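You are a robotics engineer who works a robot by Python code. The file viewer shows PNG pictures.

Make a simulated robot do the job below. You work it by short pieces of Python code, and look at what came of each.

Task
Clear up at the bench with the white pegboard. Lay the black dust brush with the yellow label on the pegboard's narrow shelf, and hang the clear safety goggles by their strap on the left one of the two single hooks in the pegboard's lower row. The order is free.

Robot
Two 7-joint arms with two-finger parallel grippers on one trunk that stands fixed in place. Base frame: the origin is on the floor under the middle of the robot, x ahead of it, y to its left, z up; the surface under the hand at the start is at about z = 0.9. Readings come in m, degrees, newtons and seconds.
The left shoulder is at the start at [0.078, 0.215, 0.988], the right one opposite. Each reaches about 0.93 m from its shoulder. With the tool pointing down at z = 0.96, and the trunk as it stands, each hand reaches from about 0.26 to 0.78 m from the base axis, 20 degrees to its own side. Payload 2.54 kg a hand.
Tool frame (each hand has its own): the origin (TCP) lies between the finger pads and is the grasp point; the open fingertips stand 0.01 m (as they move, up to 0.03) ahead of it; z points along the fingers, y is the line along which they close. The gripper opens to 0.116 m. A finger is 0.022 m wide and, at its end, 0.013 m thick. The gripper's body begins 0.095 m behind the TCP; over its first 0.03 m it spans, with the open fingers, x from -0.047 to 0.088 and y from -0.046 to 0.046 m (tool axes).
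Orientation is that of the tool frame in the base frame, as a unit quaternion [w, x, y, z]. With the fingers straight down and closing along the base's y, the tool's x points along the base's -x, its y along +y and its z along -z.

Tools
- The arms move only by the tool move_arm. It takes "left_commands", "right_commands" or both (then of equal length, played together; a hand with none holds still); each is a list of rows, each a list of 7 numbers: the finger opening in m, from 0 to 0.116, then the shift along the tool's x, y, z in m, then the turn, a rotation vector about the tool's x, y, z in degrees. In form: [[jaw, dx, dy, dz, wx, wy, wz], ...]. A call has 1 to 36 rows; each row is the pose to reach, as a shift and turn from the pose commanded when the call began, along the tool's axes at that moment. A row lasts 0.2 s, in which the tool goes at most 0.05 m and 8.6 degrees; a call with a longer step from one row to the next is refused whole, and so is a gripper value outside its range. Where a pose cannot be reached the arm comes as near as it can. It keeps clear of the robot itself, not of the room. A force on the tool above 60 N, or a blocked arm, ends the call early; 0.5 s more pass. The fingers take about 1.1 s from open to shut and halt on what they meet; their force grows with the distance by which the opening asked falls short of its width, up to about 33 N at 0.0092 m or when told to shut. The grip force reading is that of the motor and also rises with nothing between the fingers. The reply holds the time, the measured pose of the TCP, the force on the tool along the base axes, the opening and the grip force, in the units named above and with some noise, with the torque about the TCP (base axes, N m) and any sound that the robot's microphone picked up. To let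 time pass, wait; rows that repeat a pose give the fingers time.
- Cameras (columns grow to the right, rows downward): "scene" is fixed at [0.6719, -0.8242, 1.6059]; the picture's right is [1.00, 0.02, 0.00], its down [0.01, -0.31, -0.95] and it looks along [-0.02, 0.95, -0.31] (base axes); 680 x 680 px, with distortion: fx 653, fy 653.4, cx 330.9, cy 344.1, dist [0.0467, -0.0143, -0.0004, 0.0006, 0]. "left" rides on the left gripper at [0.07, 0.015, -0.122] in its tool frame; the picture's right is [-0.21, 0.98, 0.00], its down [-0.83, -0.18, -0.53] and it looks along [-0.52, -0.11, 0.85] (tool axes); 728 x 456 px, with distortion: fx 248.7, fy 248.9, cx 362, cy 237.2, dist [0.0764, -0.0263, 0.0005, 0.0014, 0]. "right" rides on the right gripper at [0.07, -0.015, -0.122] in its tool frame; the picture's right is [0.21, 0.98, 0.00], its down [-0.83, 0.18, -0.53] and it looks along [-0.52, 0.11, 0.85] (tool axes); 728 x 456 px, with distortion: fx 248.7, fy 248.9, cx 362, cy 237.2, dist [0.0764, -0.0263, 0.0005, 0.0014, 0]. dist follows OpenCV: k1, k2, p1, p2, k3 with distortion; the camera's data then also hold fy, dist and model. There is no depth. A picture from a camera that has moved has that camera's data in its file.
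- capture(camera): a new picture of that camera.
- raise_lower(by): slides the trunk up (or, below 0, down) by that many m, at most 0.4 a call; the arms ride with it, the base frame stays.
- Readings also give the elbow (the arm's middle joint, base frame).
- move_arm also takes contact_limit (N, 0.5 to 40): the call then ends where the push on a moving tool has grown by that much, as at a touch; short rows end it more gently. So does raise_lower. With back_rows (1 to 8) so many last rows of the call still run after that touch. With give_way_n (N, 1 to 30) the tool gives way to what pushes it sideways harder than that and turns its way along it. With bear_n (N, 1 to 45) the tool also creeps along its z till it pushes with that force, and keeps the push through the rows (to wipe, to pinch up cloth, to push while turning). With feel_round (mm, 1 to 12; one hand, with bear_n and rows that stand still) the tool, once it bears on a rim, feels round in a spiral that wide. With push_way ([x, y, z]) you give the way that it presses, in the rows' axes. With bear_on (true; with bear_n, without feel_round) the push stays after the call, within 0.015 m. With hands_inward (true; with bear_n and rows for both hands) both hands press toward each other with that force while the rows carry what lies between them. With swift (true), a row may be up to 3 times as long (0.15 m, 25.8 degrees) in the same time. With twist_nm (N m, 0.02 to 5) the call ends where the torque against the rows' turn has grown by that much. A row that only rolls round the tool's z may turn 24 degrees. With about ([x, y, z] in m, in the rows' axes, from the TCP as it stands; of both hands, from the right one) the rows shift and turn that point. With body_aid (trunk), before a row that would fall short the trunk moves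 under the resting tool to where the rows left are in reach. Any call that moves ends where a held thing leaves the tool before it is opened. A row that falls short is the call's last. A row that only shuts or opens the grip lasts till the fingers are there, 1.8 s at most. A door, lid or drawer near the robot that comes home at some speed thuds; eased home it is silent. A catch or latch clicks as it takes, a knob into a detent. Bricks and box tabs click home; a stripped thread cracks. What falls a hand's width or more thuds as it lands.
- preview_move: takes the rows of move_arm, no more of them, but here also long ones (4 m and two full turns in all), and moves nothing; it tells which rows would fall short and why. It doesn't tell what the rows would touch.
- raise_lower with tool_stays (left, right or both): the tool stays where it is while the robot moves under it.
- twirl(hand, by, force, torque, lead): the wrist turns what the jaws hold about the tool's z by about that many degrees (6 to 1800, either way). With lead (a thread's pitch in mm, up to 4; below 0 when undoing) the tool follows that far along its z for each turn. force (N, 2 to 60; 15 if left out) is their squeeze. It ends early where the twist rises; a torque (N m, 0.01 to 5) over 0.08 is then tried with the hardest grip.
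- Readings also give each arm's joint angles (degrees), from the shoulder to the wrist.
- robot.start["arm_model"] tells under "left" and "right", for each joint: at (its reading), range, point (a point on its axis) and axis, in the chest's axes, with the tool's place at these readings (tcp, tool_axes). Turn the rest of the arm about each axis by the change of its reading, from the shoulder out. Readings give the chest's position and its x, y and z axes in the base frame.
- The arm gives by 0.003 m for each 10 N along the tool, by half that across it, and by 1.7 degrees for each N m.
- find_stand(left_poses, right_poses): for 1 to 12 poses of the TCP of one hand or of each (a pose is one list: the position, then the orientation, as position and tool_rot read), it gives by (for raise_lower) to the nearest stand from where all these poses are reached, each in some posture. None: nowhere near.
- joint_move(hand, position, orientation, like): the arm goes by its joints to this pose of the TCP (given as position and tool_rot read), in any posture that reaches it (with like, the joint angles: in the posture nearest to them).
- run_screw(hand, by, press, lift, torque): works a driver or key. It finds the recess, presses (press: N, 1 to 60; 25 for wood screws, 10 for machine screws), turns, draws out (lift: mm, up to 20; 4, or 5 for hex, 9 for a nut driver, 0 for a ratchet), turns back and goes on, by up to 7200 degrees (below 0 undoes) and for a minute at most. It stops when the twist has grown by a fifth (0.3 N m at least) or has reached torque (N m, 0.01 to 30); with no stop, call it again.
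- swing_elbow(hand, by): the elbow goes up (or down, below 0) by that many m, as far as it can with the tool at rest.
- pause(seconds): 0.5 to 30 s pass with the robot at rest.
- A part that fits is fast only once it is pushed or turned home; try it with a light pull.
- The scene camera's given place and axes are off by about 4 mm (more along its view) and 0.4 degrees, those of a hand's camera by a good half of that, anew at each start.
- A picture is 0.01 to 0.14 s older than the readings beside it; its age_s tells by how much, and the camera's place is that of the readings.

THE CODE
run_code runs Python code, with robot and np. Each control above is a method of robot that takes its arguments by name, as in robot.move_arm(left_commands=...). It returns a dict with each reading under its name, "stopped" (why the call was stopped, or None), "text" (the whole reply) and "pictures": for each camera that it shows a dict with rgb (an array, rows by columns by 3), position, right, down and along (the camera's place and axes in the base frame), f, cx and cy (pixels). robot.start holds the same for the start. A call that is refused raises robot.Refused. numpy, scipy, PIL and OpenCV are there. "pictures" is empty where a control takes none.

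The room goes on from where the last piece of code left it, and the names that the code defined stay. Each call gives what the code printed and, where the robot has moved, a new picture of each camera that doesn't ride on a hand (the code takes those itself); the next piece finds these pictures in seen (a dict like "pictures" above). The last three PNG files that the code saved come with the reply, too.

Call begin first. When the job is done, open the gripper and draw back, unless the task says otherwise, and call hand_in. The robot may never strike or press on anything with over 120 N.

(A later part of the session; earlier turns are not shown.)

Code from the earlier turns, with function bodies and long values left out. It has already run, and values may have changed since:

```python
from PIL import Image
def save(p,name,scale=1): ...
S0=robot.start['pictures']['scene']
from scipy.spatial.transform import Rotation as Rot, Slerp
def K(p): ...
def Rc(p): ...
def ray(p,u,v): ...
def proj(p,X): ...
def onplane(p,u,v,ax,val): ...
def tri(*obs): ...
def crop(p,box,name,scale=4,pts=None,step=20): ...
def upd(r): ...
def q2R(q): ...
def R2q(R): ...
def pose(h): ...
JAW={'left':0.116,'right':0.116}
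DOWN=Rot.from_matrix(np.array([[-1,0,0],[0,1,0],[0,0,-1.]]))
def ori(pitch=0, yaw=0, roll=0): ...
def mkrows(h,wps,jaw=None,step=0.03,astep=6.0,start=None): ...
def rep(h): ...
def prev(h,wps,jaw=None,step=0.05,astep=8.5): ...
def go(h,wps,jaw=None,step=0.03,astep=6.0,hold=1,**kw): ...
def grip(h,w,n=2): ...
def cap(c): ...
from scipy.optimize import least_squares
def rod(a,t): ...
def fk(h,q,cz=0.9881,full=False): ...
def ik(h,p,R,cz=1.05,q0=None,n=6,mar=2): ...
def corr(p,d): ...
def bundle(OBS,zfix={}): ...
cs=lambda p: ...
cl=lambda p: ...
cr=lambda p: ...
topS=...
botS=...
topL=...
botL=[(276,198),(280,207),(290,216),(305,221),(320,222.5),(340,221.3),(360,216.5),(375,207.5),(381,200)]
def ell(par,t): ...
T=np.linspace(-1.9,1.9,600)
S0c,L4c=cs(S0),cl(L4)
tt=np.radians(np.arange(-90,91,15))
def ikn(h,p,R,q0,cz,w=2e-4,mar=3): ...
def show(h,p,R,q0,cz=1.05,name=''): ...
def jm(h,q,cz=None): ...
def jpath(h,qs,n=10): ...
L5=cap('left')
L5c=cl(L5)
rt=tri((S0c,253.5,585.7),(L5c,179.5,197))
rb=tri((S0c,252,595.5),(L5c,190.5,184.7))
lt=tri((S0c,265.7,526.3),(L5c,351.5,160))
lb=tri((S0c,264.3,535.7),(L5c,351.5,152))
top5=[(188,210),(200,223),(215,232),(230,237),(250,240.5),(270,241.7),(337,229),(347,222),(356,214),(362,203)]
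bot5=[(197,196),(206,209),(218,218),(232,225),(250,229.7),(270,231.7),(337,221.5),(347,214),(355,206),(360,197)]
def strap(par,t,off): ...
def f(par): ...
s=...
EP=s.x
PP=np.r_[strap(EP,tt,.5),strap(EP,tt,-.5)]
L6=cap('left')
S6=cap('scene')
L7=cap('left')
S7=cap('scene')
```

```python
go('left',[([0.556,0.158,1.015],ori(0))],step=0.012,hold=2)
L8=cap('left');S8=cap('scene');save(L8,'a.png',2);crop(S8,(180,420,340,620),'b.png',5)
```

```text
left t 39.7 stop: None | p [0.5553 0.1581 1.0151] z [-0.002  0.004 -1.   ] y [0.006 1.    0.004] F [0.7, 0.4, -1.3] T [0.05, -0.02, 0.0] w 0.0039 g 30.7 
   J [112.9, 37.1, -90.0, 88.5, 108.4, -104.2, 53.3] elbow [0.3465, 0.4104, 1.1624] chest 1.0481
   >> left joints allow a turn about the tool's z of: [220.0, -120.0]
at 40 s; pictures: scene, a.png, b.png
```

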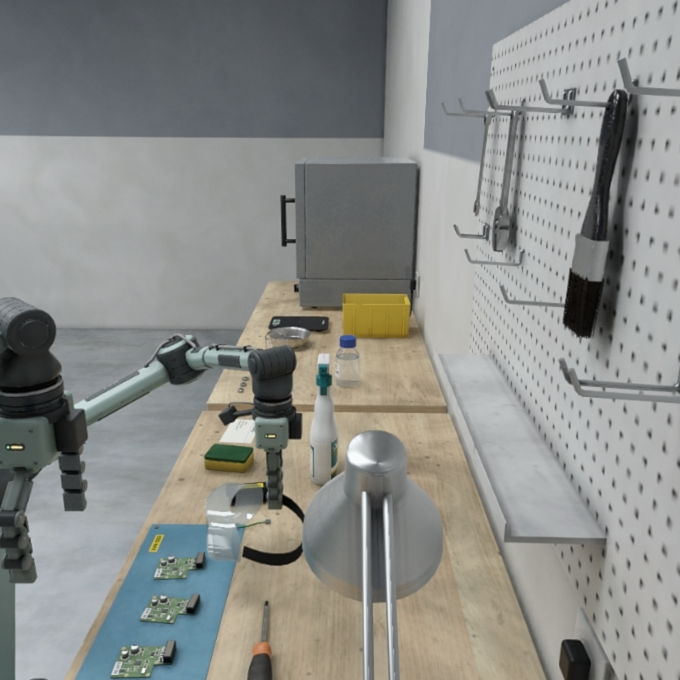

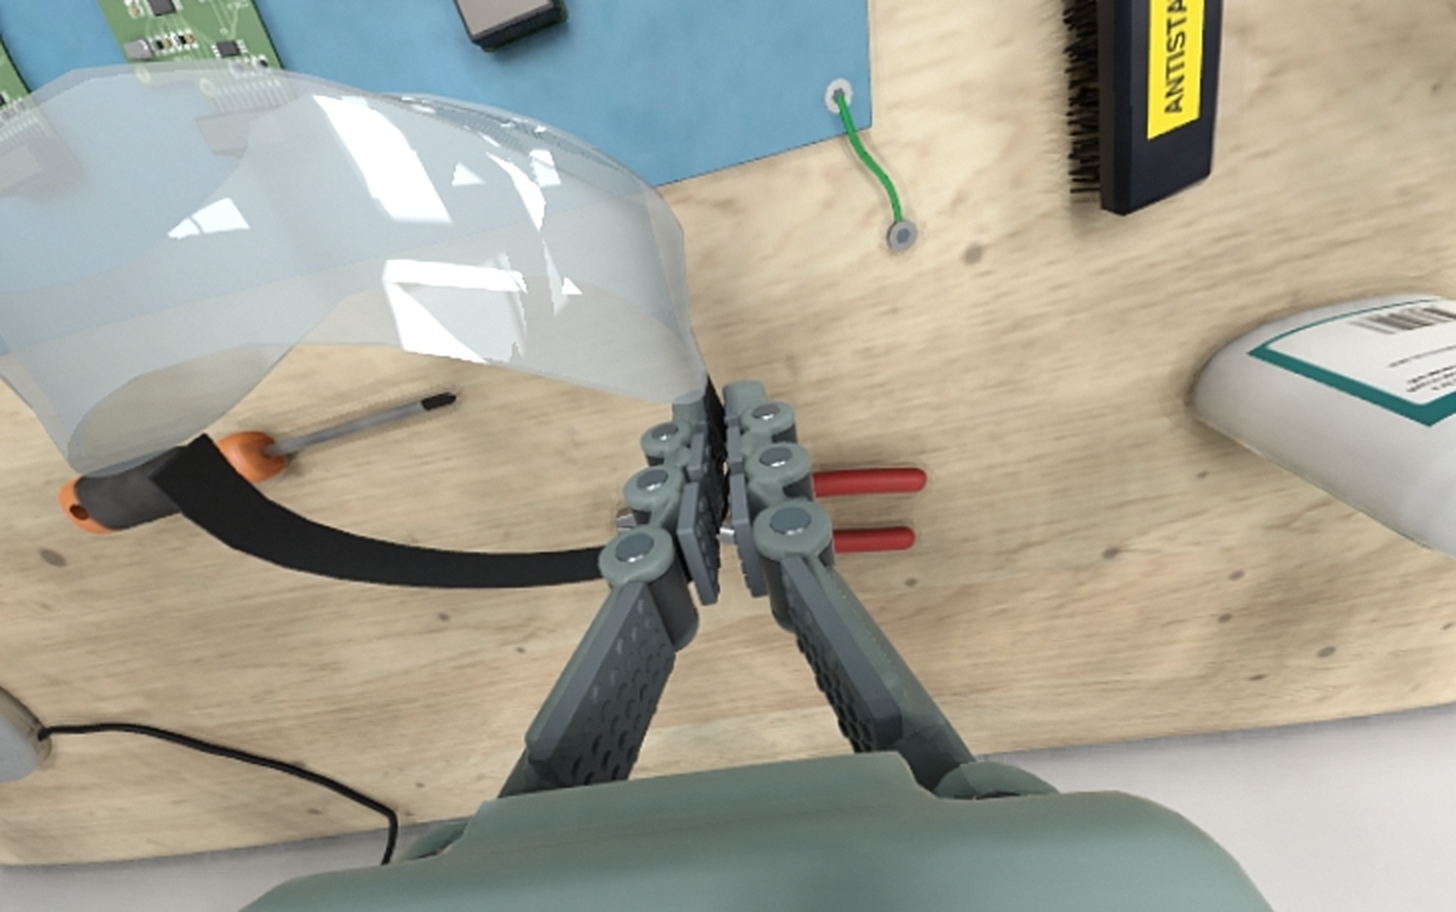

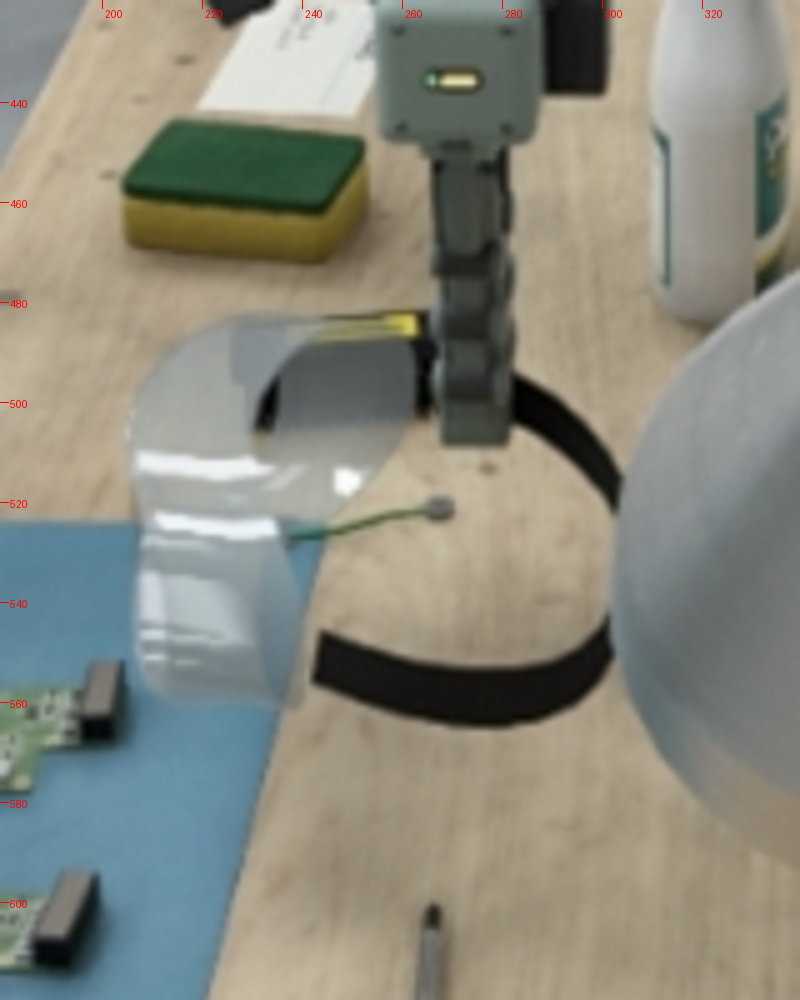

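```python
go('left',[([0.56,0.165,1.11],ori(10)),([0.65,0.19,1.32],ori(85)),([0.72,0.195,1.385],ori(103))],step=0.025,astep=4.5,hold=2)
L9=cap('left');S9=cap('scene');save(L9,'a.png',2);crop(S9,(280,190,540,380),'b.png',5)
```

```text
left t 45.4 stop: None | p [0.7217 0.1968 1.3831] z [0.976 0.007 0.216] y [-0.007  1.    -0.002] F [0.0, 0.9, -0.4] T [0.05, 0.0, 0.01] w 0.0039 g 30.9 
   J [122.7, 43.8, -87.7, 93.5, 27.3, -53.9, 71.3] elbow [0.2992, 0.4421, 1.1946] chest 1.0483
   >> left joints allow a turn about the tool's z of: [290.0, -190.0]
at 45 s; pictures: scene, a.png, b.png
```

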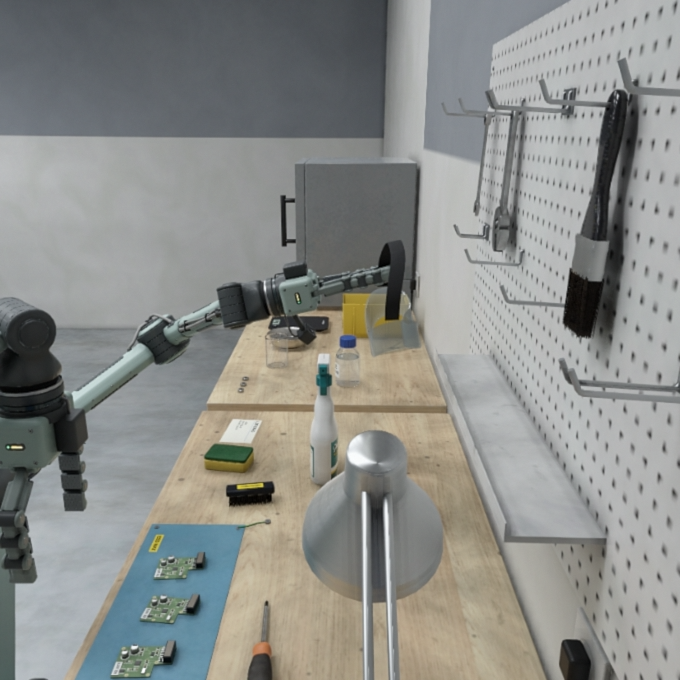

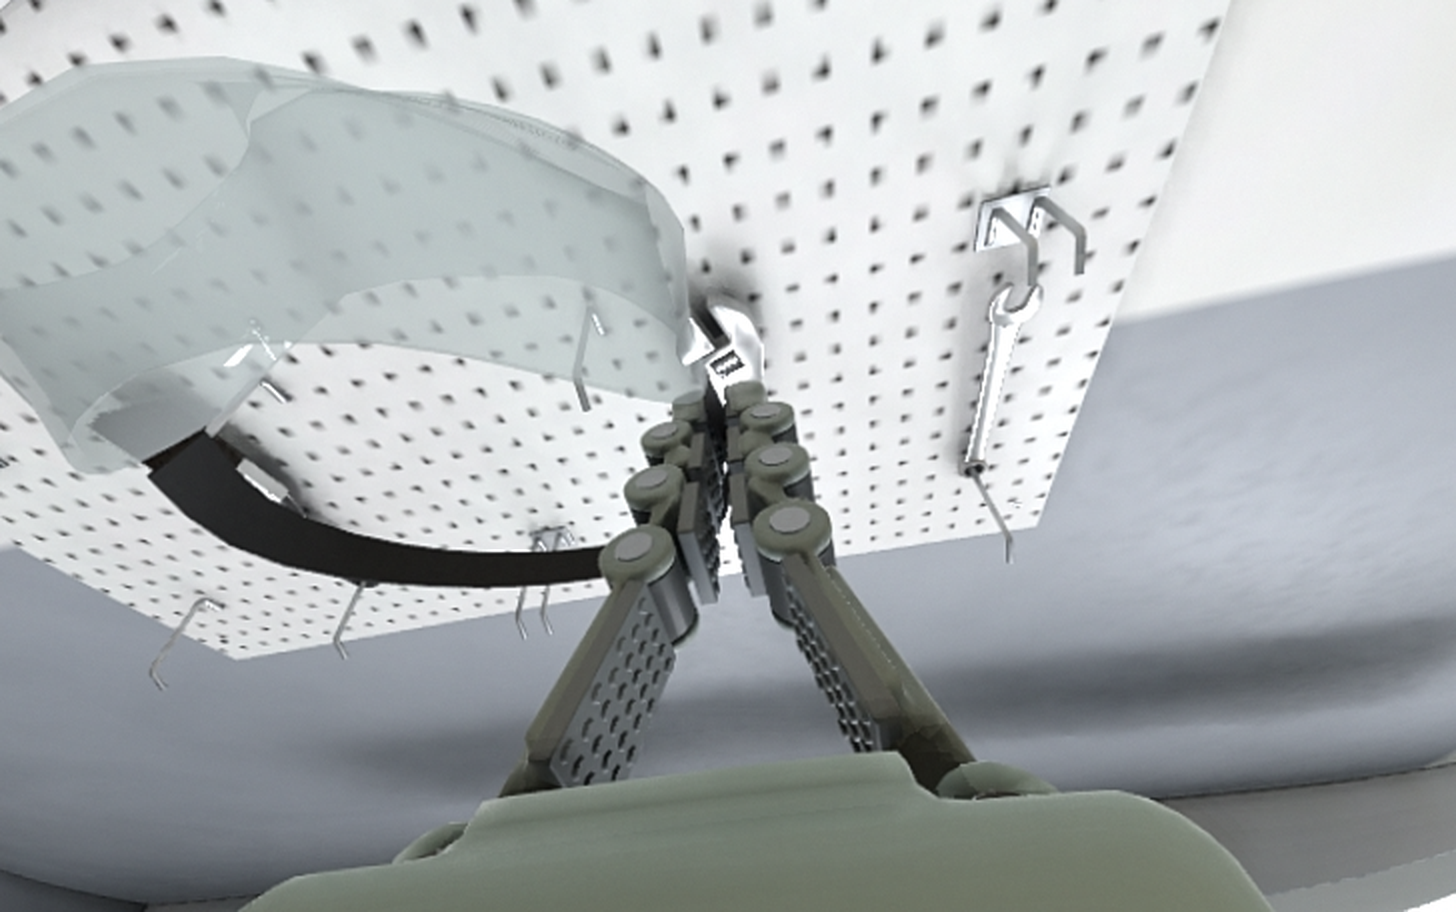

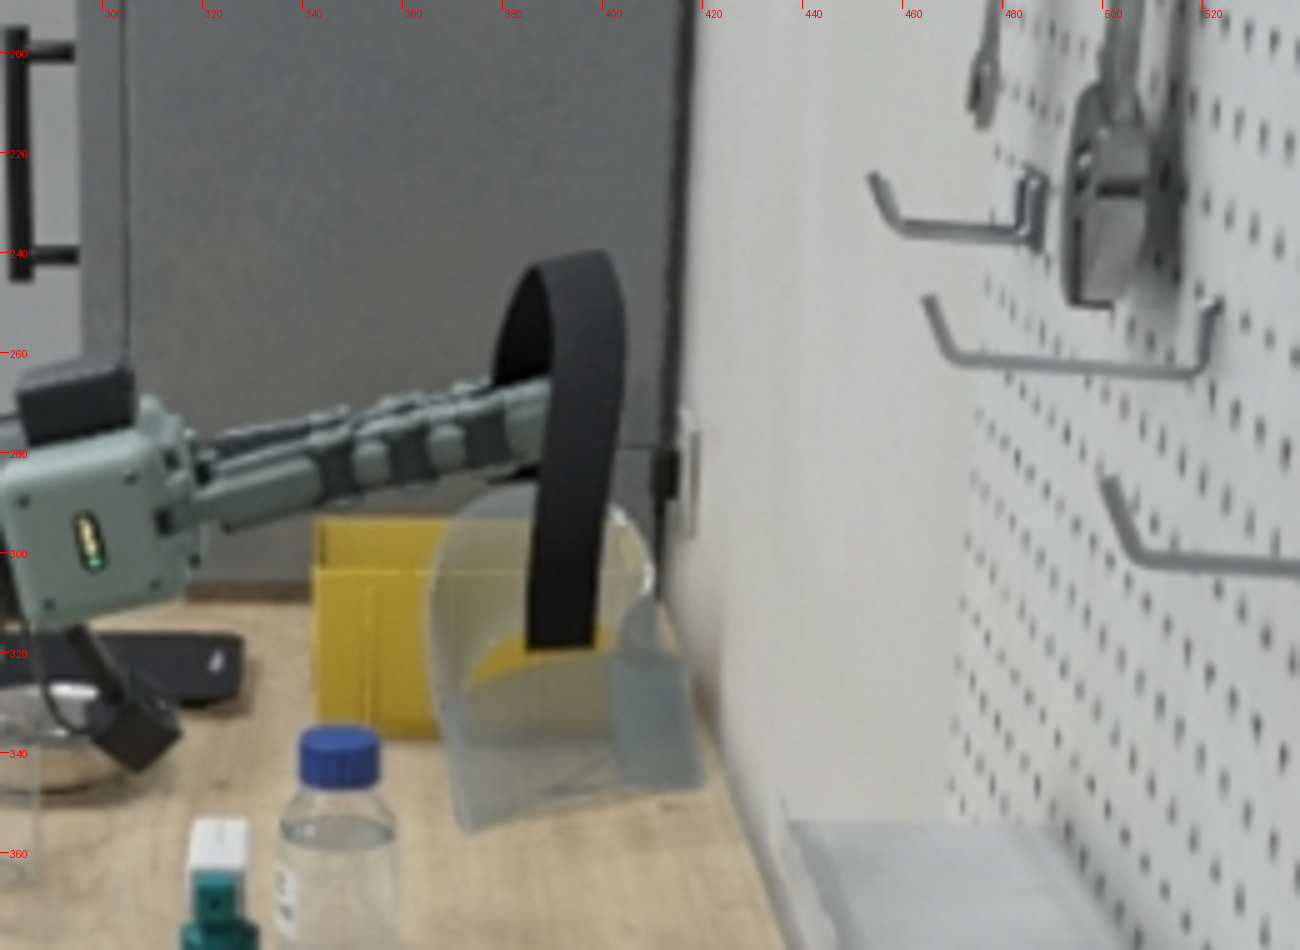

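```python
L9c=cl(L9);S9c=cs(S9);p,R=pose('left')
a=tri((S9c,384.8,319.3),(L9c,74.5,237));b=tri((S9c,398,319),(L9c,102.5,216.5));print('right end',a,b)
print('hook tip',tri((S0c,465,248.7),(L9c,586/2,409/2)),'bend',tri((S0c,470,261.3),(L9c,577/2,377/2)))
for y in (0.10,0.115,0.13): print('apex',y,onplane(S9c,387,242,1,y),onplane(S9c,400,239.5,1,y))
for nm,uv,y in (('low near',(373.5,356),0.07),('low far',(420,347),0.07),('near side',(365,310),0.13)): print(nm,onplane(S9c,*uv,1,y))
# rigid fit of the strap model to the new views
from scipy.spatial import cKDTree
M0=strap(EP,T,0)
def place(x,P): return Rot.from_rotvec(x[3:]).apply(P-[0.556,0.158,0.9445])+x[:3]
x0=np.r_[p,(R*DOWN.inv()).as_rotvec()]
near9=[(100,259),(130,278),(170,289),(220,293),(270,292),(298,289.5)];far9=[(120,236),(150,257),(180,268),(220,274.5),(270,276),(298,274.5)]
sfar=[(404,252),(404.7,260),(402.5,280),(400,300),(398.3,316)];snear=[(389.7,255),(389.7,264),(387.7,285),(386,300),(385,316)]
def f(x):
    r=[]
    for cam,pts,off in((L9c,near9,.5),(L9c,far9,-.5),(S9c,snear,.5),(S9c,sfar,-.5)):
        TT=T if cam is L9c else T[T<0.1]
        U=proj(cam,place(x,strap(EP,TT,off)))
        for u in pts:
            d=np.linalg.norm(U-u,axis=1);i=min(max(d.argmin(),1),len(U)-2);tg=U[i+1]-U[i-1];tg/=np.linalg.norm(tg)
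            w=u-U[i];r.append(tg[0]*w[1]-tg[1]*w[0])
    r+=list((place(x,np.array([(rt[0]+rb[0])/2]))[0]-(a[0]+b[0])/2)/0.001)
    r+=list((place(x,np.array([[0.556,0.159,0.931]]))[0]-(p+R.apply([0,0,0.0135])))/0.001)
    return np.array(r)
s=least_squares(f,x0,x_scale=[.01]*3+[.1]*3,loss='soft_l1');print(s.fun.round(1));XG=s.x
print('rel rot',np.degrees((Rot.from_rotvec(XG[3:])*Rot.from_rotvec(x0[3:]).inv()).as_rotvec()))
G=place(XG,strap(EP,tt,0));print(G)
GT=R.inv().apply(G-p)
crop(S9,(340,220,540,370),'b.png',5,pts=proj(S9c,place(XG,PP)))
crop(L9,(0,120,420,330),'a.png',3,pts=proj(L9c,place(XG,PP)))
```

```text
right end (array([0.7283, 0.0402, 1.3562]), array([0.0002, 0.0002])) (array([0.7464, 0.0426, 1.3567]), array([0.0004, 0.0004]))
hook tip (array([0.8444, 0.1134, 1.4413]), array([0.0002, 0.0002])) bend (array([0.8524, 0.1137, 1.4241]), array([0.0013, 0.0013]))
apex 0.1 [0.7319 0.1    1.4527] [0.7501 0.1    1.4563]
apex 0.115 [0.7329 0.115  1.4502] [0.7513 0.115  1.4538]
apex 0.13 [0.7338 0.13   1.4477] [0.7526 0.13   1.4514]
low near [0.7153 0.07   1.2923]
low far [0.7818 0.07   1.3066]
near side [0.7036 0.13   1.3447]
[ 0.5  3.3  1.4 -1.5 -1.1  0.5 -2.9  0.2  0.2 -0.5  0.9  3.2  0.4  0.2
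 -0.9 -1.1  0.2  2.9  2.8  0.8  0.1  0.8 -0.  -1.   0.6 -0.1  0.1  1. ]
rel rot [3.5031 0.5568 1.4032]
[[0.7382 0.0353 1.3777]
 [0.7397 0.0364 1.394 ]
 [0.741  0.0424 1.4101]
 [0.742  0.0543 1.4245]
 [0.7426 0.0714 1.4356]
 [0.7427 0.0914 1.4425]
 [0.7424 0.1126 1.4458]
 [0.7419 0.134  1.4456]
 [0.741  0.1548 1.4416]
 [0.7398 0.1732 1.4331]
 [0.7383 0.187  1.4205]
 [0.7367 0.1953 1.4055]
 [0.7352 0.1987 1.3894]]
at 45 s; pictures: b.png, a.png
```

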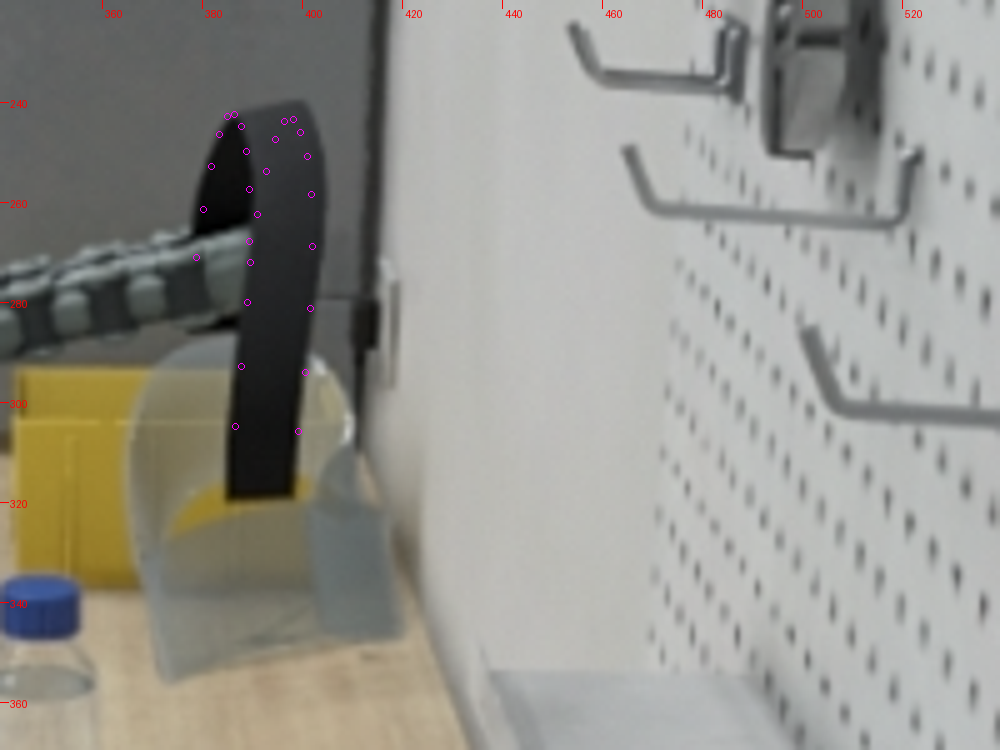

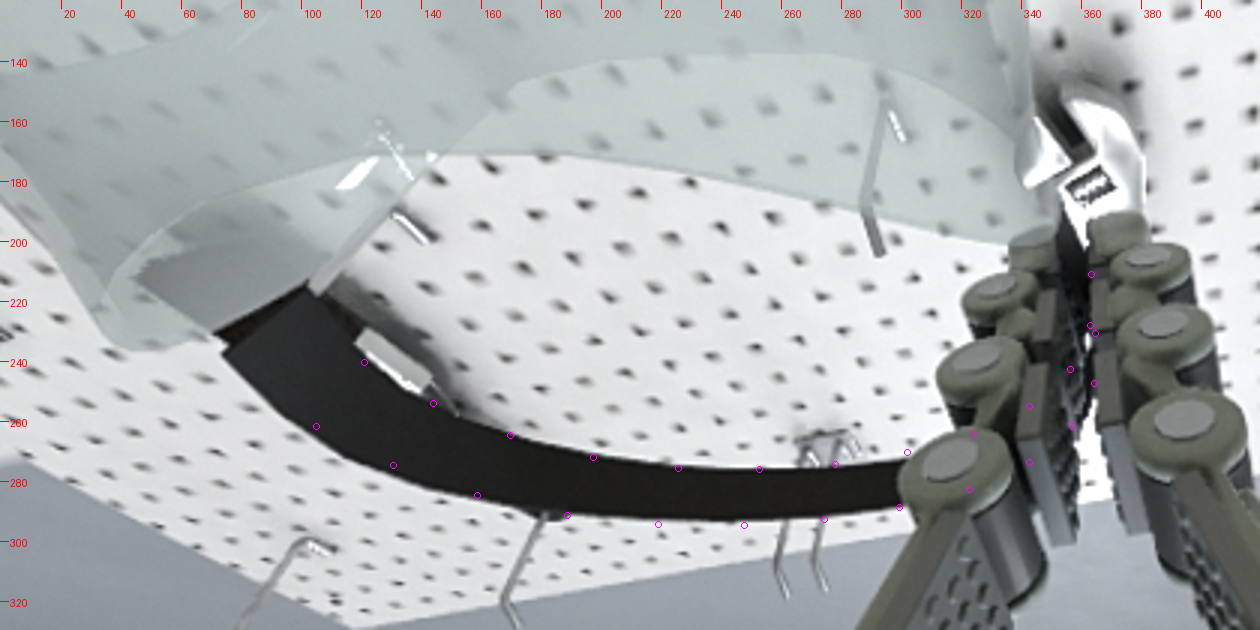

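```python
p,R=pose('left')
AT=R.inv().apply(np.array([0.7425,0.1135,1.4485])-p);print(AT)
RH=Rot.from_euler('x',-3.8,degrees=True)*ori(100)
def tcp_for(apex,R=None): 
    R=RH if R is None else R
    return np.array(apex)-R.apply(AT)
def apex(): p,R=pose('left');return p+R.apply(AT)
print([tcp_for(a) for a in([0.815,0.113,1.466],[0.868,0.113,1.466],[0.88,0.113,1.425])])
prev('left',[(tcp_for(a),RH) for a in([0.815,0.113,1.466],[0.868,0.113,1.466],[0.88,0.113,1.42])])
go('left',[(tcp_for([0.815,0.113,1.466]),RH)],step=0.015,hold=2);print(apex())
L10=cap('left');S10=cap('scene');save(L10,'a.png',2);crop(S10,(380,190,560,380),'b.png',5)
```

```text
[-0.0593 -0.0836  0.0339]
[array([0.7919, 0.1921, 1.3963]), array([0.8449, 0.1921, 1.3963]), array([0.8569, 0.1921, 1.3553])]
5 rows: every row is in reach
left t 47.1 stop: None | p [0.7925 0.1902 1.3969] z [0.984 0.01  0.177] y [ 0.002  0.998 -0.069] F [-0.2, -0.6, -0.7] T [0.04, 0.02, -0.01] w 0.0039 g 30.2 
   J [121.0, 34.1, -87.6, 74.6, 31.3, -46.4, 68.8] elbow [0.335, 0.3957, 1.206] chest 1.0485
   >> left joints allow a turn about the tool's z of: [280.0, -190.0]
[0.8151 0.1112 1.4669]
at 47 s; pictures: scene, a.png, b.png
```

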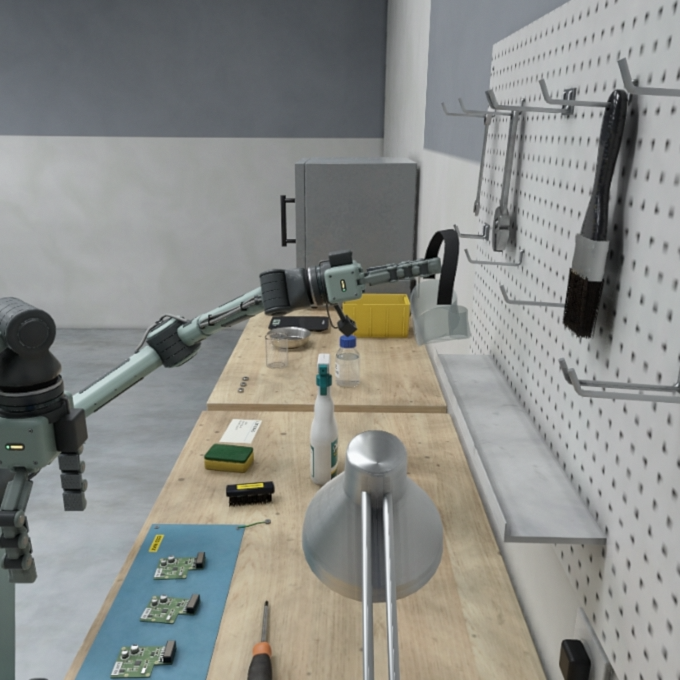

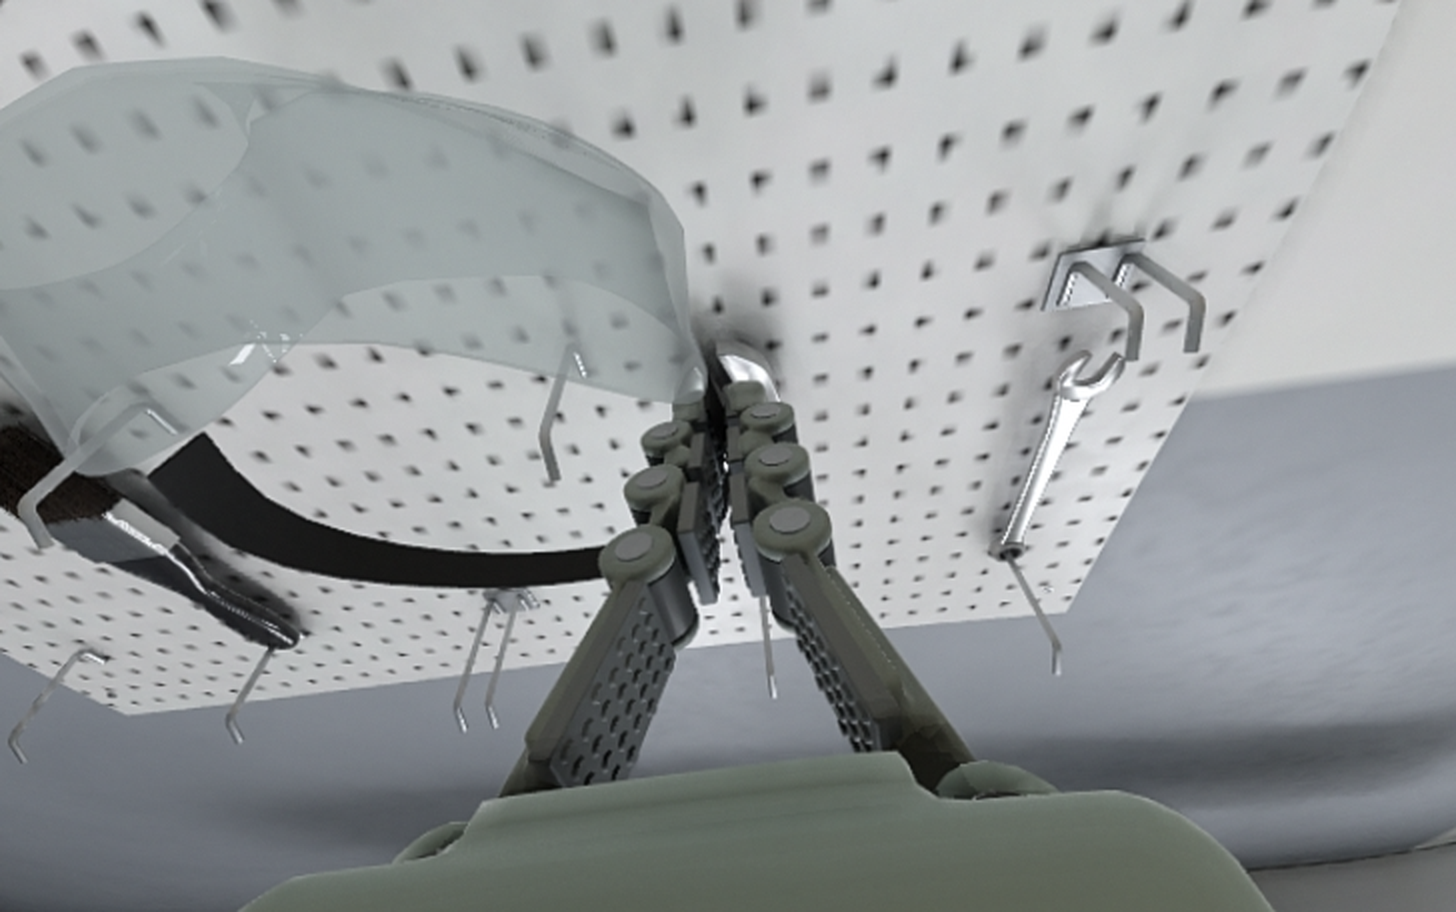

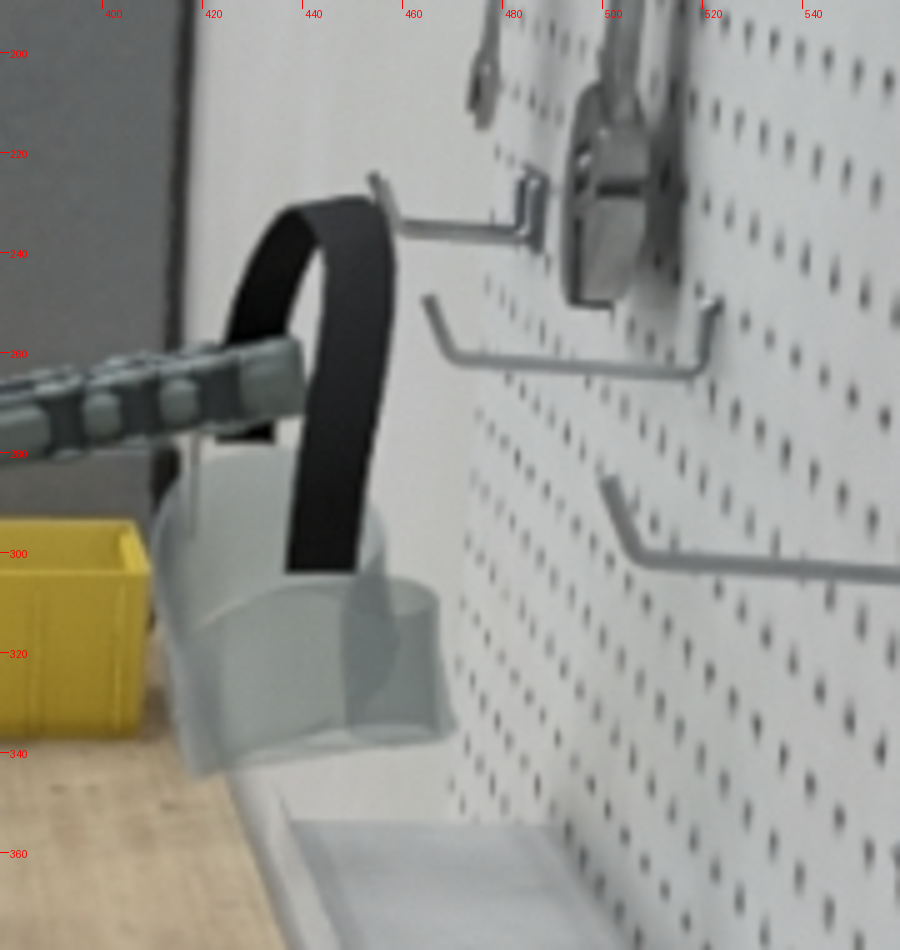

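```python
go('left',[(tcp_for([0.868,0.113,1.465]),RH),(tcp_for([0.878,0.113,1.44]),RH)],step=0.008,contact_limit=3);print(apex())
L11=cap('left');S11=cap('scene');save(L11,'a.png',2);crop(S11,(400,190,580,390),'b.png',5)
```

```text
left t 50.6 stop: None | p [0.8553 0.1936 1.3712] z [0.984 0.01  0.177] y [ 0.002  0.998 -0.069] F [0.1, 0.3, -0.2] T [0.08, 0.01, 0.04] w 0.0039 g 30.7 
   J [116.1, 27.9, -87.9, 61.1, 28.2, -37.8, 68.9] elbow [0.3648, 0.359, 1.1904] chest 1.0489
   >> left joints allow a turn about the tool's z of: [290.0, -190.0]
[0.8779 0.1146 1.4412]
at 51 s; pictures: scene, a.png, b.png
```

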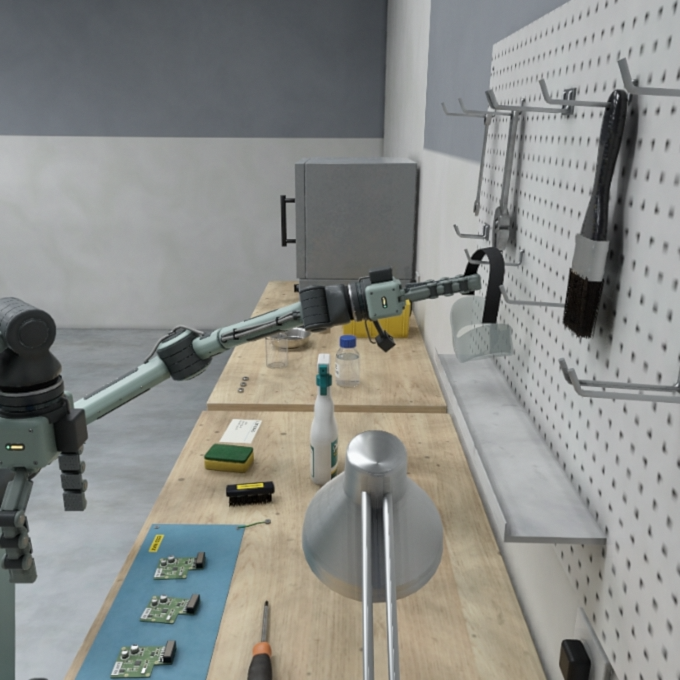

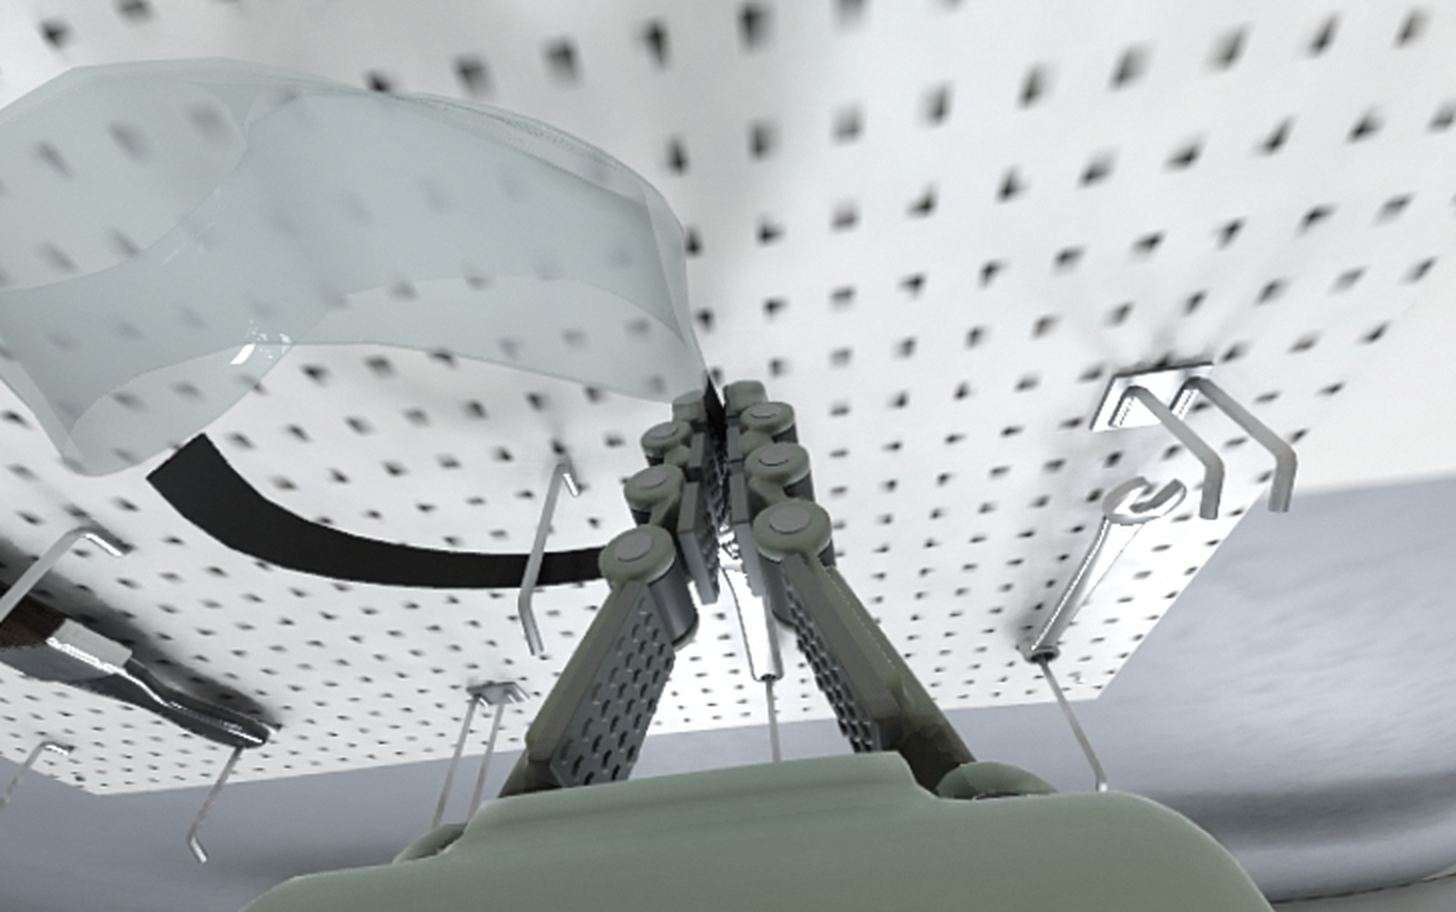

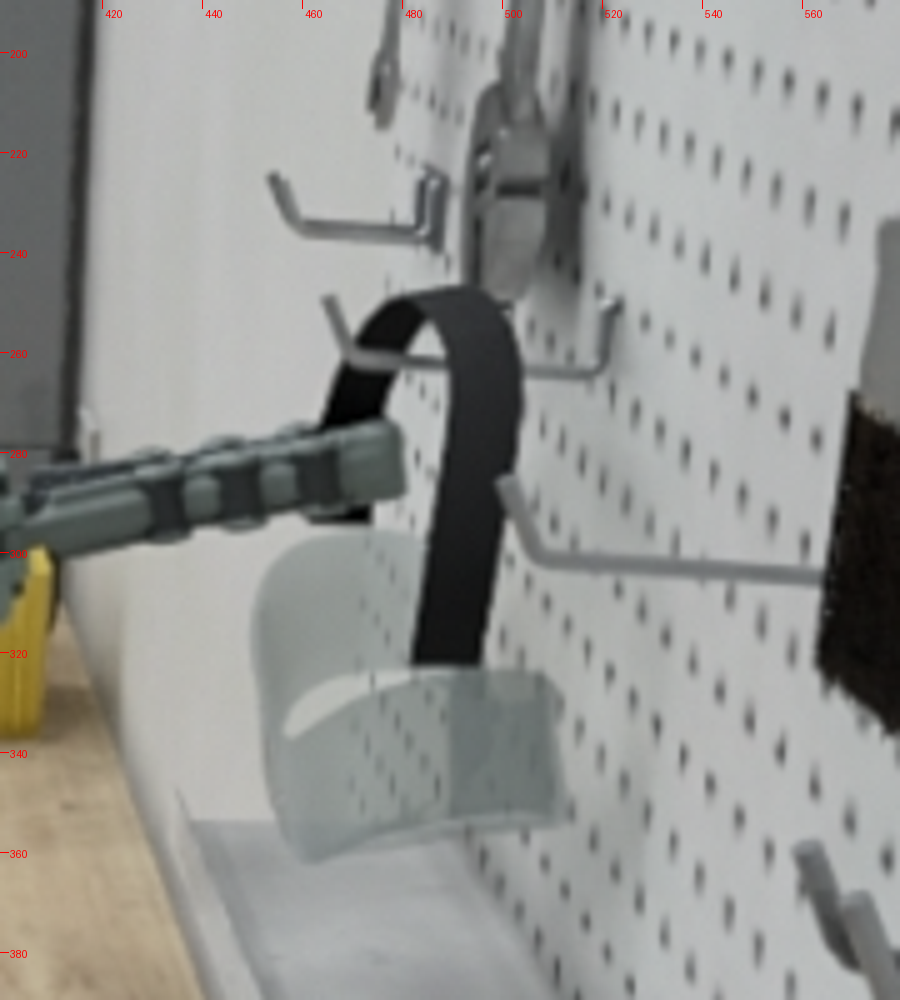

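```python
go('left',[(tcp_for([0.881,0.113,1.424]),RH)],step=0.0015,contact_limit=1.5);print(apex())
upd(robot.pause(seconds=1));rep('left')
L12=cap('left');S12=cap('scene');crop(L12,(150,180,420,350),'a.png',4);crop(S12,(440,230,540,390),'b.png',6,step=10)
```

```text
left t 53.3 stop: stopped in row 11 (left hand): the force on the tool changed by as much as was asked; the commanded pose now lies on the row's line, as far along as the tool got | p [0.8566 0.1923 1.3589] z [0.986 0.011 0.167] y [ 0.     0.998 -0.068] F [-0.4, 1.0, -0.2] T [-0.05, -0.01, 0.02] w 0.0039 g 31.1 
   J [115.1, 28.3, -87.7, 62.3, 27.1, -38.4, 69.8] elbow [0.3644, 0.363, 1.1826] chest 1.0484
   >> left joints allow a turn about the tool's z of: [290.0, -190.0] | stopped in row 11 (left hand): the force on the tool changed by as much as was asked; the commanded pose now lies on the row's line, as far along as the tool got
[0.88   0.1133 1.4286]
left t 54.3 stop: None | p [0.8567 0.1923 1.3589] z [0.986 0.011 0.167] y [ 0.     0.998 -0.068] F [-0.4, 0.0, 1.2] T [-0.03, -0.01, 0.01] w 0.0039 g 30.6 
   J [115.1, 28.3, -87.7, 62.3, 27.1, -38.4, 69.8] elbow [0.366, 0.3636, 1.185] chest 1.0484
at 54 s; pictures: scene, a.png, b.png
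```

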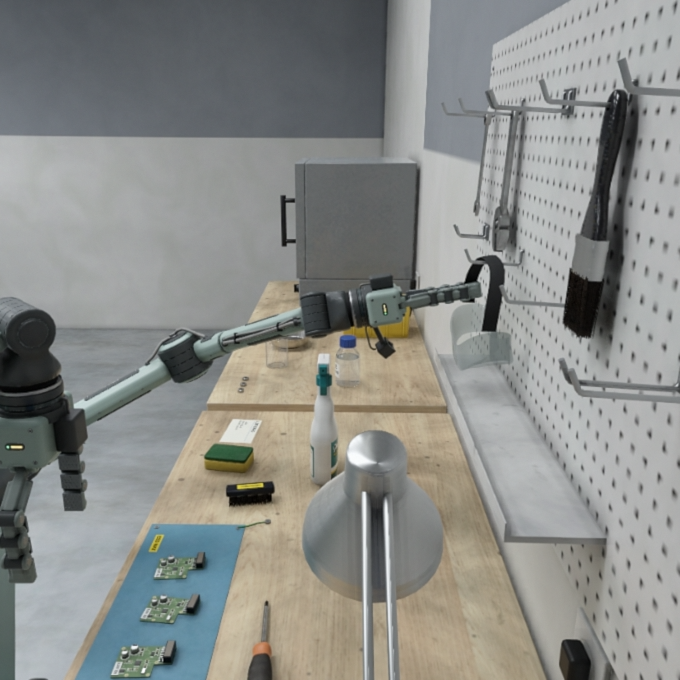

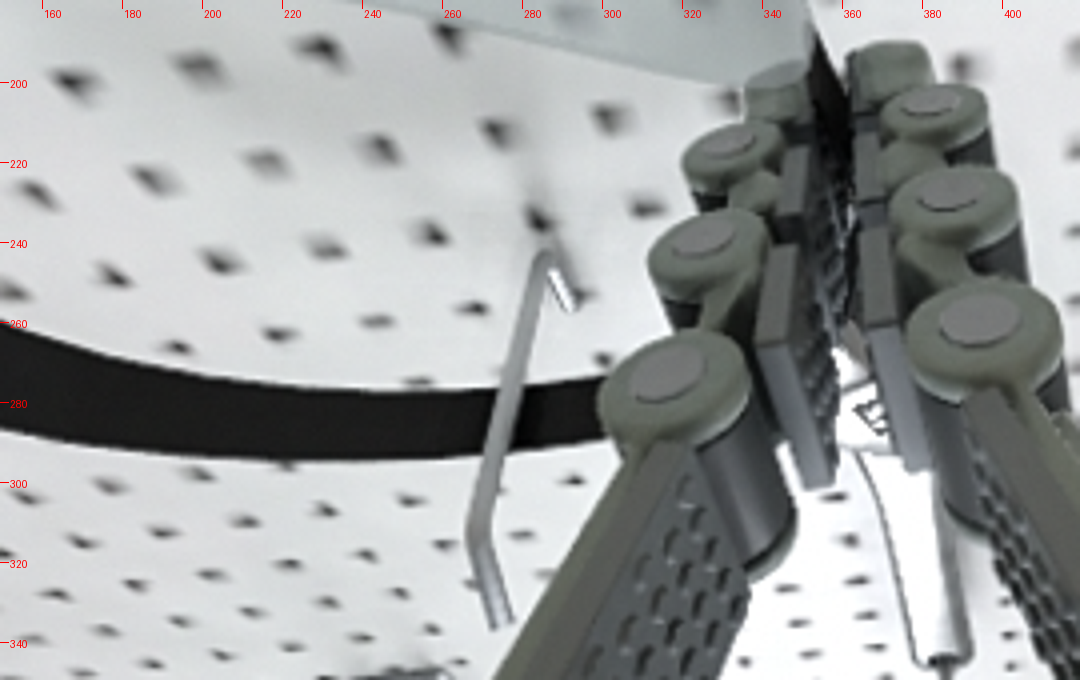

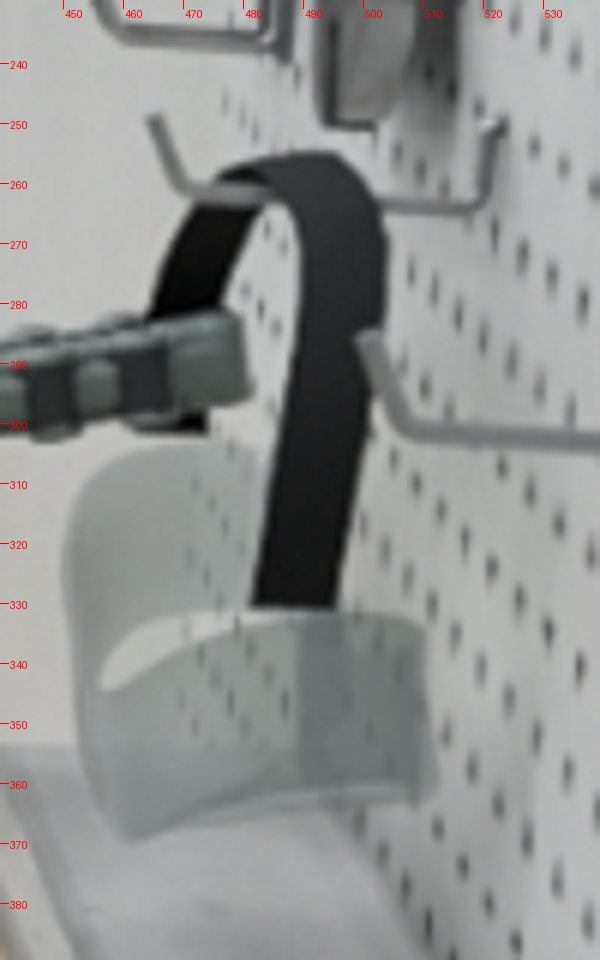

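```python
rows=[[w,0,0,0,0,0,0] for w in (0.010,0.016,0.022,0.03,0.03)]
JAW['left']=0.03;upd(robot.move_arm(left_commands=rows));rep('left')
upd(robot.pause(seconds=2));rep('left')
L13=cap('left');S13=cap('scene');save(L13,'a.png',1.6);crop(S13,(440,230,540,390),'b.png',6,step=10)
```

```text
left t 56.1 stop: None | p [0.8567 0.1922 1.3591] z [0.986 0.008 0.169] y [ 0.003  0.998 -0.065] F [-0.7, -1.1, 0.9] T [-0.02, -0.04, 0.01] w 0.0297 g 0.0 
   J [115.2, 28.3, -87.7, 62.3, 27.2, -38.4, 69.5] elbow [0.366, 0.3636, 1.185] chest 1.0484
   >> left joints allow a turn about the tool's z of: [290.0, -190.0]
left t 58.1 stop: None | p [0.8567 0.1921 1.3592] z [0.986 0.01  0.169] y [ 0.001  0.998 -0.064] F [0.3, -0.2, 0.4] T [-0.01, -0.01, 0.01] w 0.0297 g 0.0 
   J [115.2, 28.3, -87.7, 62.3, 27.2, -38.4, 69.5] elbow [0.366, 0.3636, 1.185] chest 1.0484
at 58 s; pictures: scene, a.png, b.png
```

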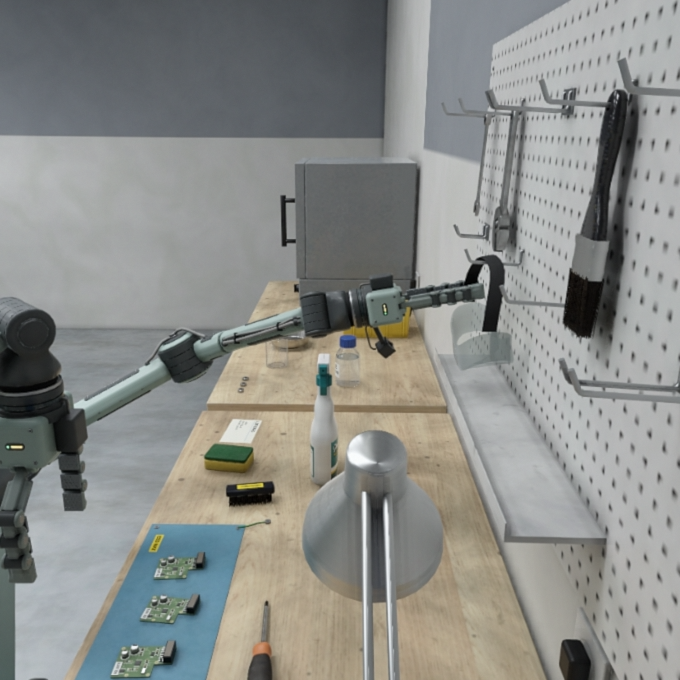

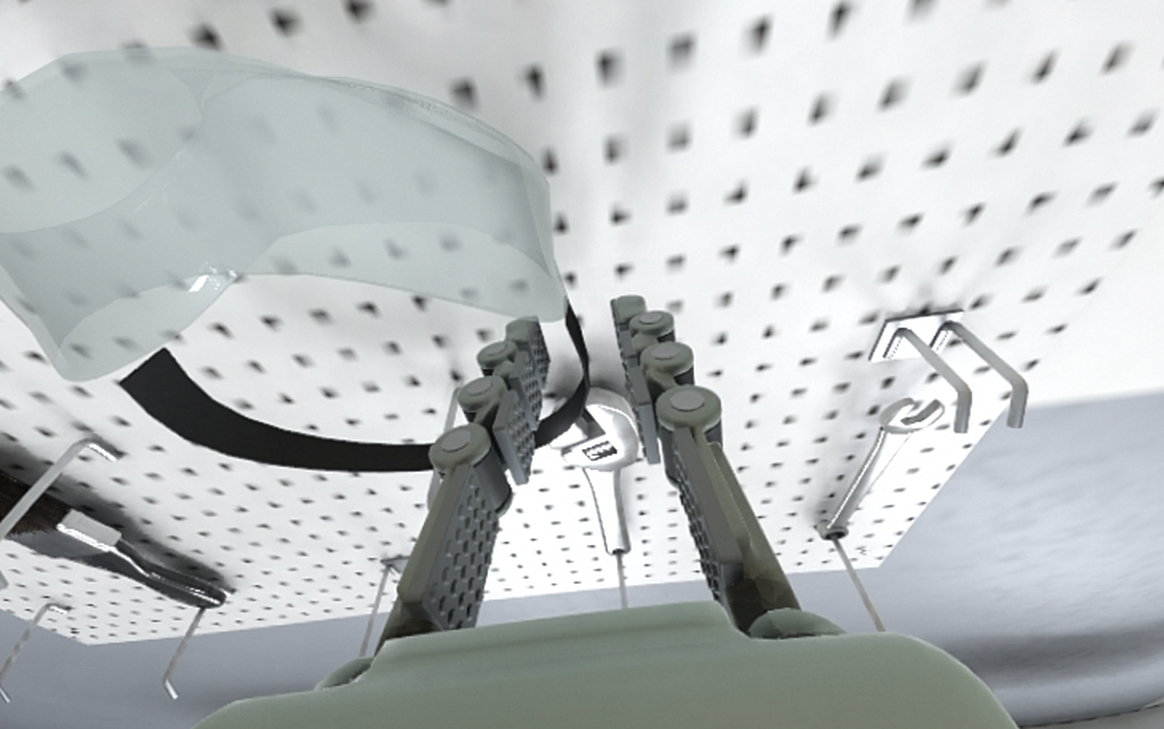

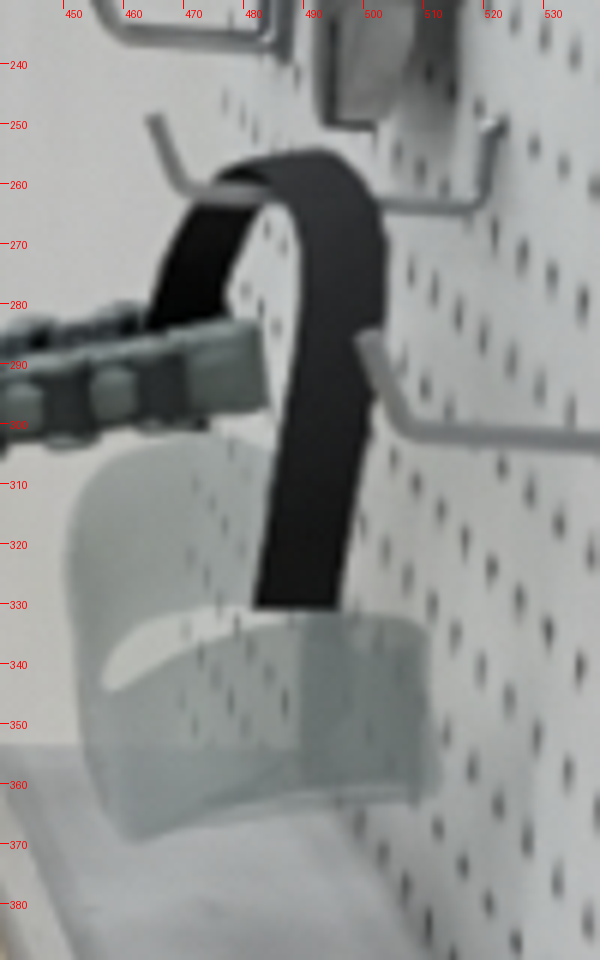

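```python
p,R=pose('left')
go('left',[(p+[-0.02,0,0.003],R),(p+[-0.10,0,0.005],R)],step=0.012)
go('left',[([0.66,0.19,1.36],ori(80))],step=0.025)
L14=cap('left');S14=cap('scene');Image.fromarray(L14['rgb']).rotate(180).resize((1456,912),Image.LANCZOS).save('a.png');crop(S14,(430,220,550,400),'b.png',5,step=10)
```

```text
left t 60.4 stop: None | p [0.7572 0.1937 1.3641] z [0.986 0.01  0.169] y [ 0.001  0.998 -0.064] F [1.0, 1.0, -0.2] T [-0.03, -0.01, 0.0] w 0.0297 g 0.0 
   J [118.3, 40.3, -85.2, 87.6, 27.6, -52.7, 71.9] elbow [0.3258, 0.4258, 1.1825] chest 1.0492
   >> left joints allow a turn about the tool's z of: [290.0, -190.0]
left t 61.9 stop: None | p [0.6599 0.1901 1.3606] z [ 0.985  0.002 -0.173] y [-0.001  1.     0.002] F [-0.3, 0.1, -0.5] T [-0.01, 0.0, 0.0] w 0.0297 g 0.0 
   J [131.0, 43.2, -84.2, 94.4, 59.2, -71.6, 54.8] elbow [0.2785, 0.4419, 1.2247] chest 1.0491
   >> left joints allow a turn about the tool's z of: [240.0, -190.0]
at 62 s; pictures: scene, a.png, b.png
```

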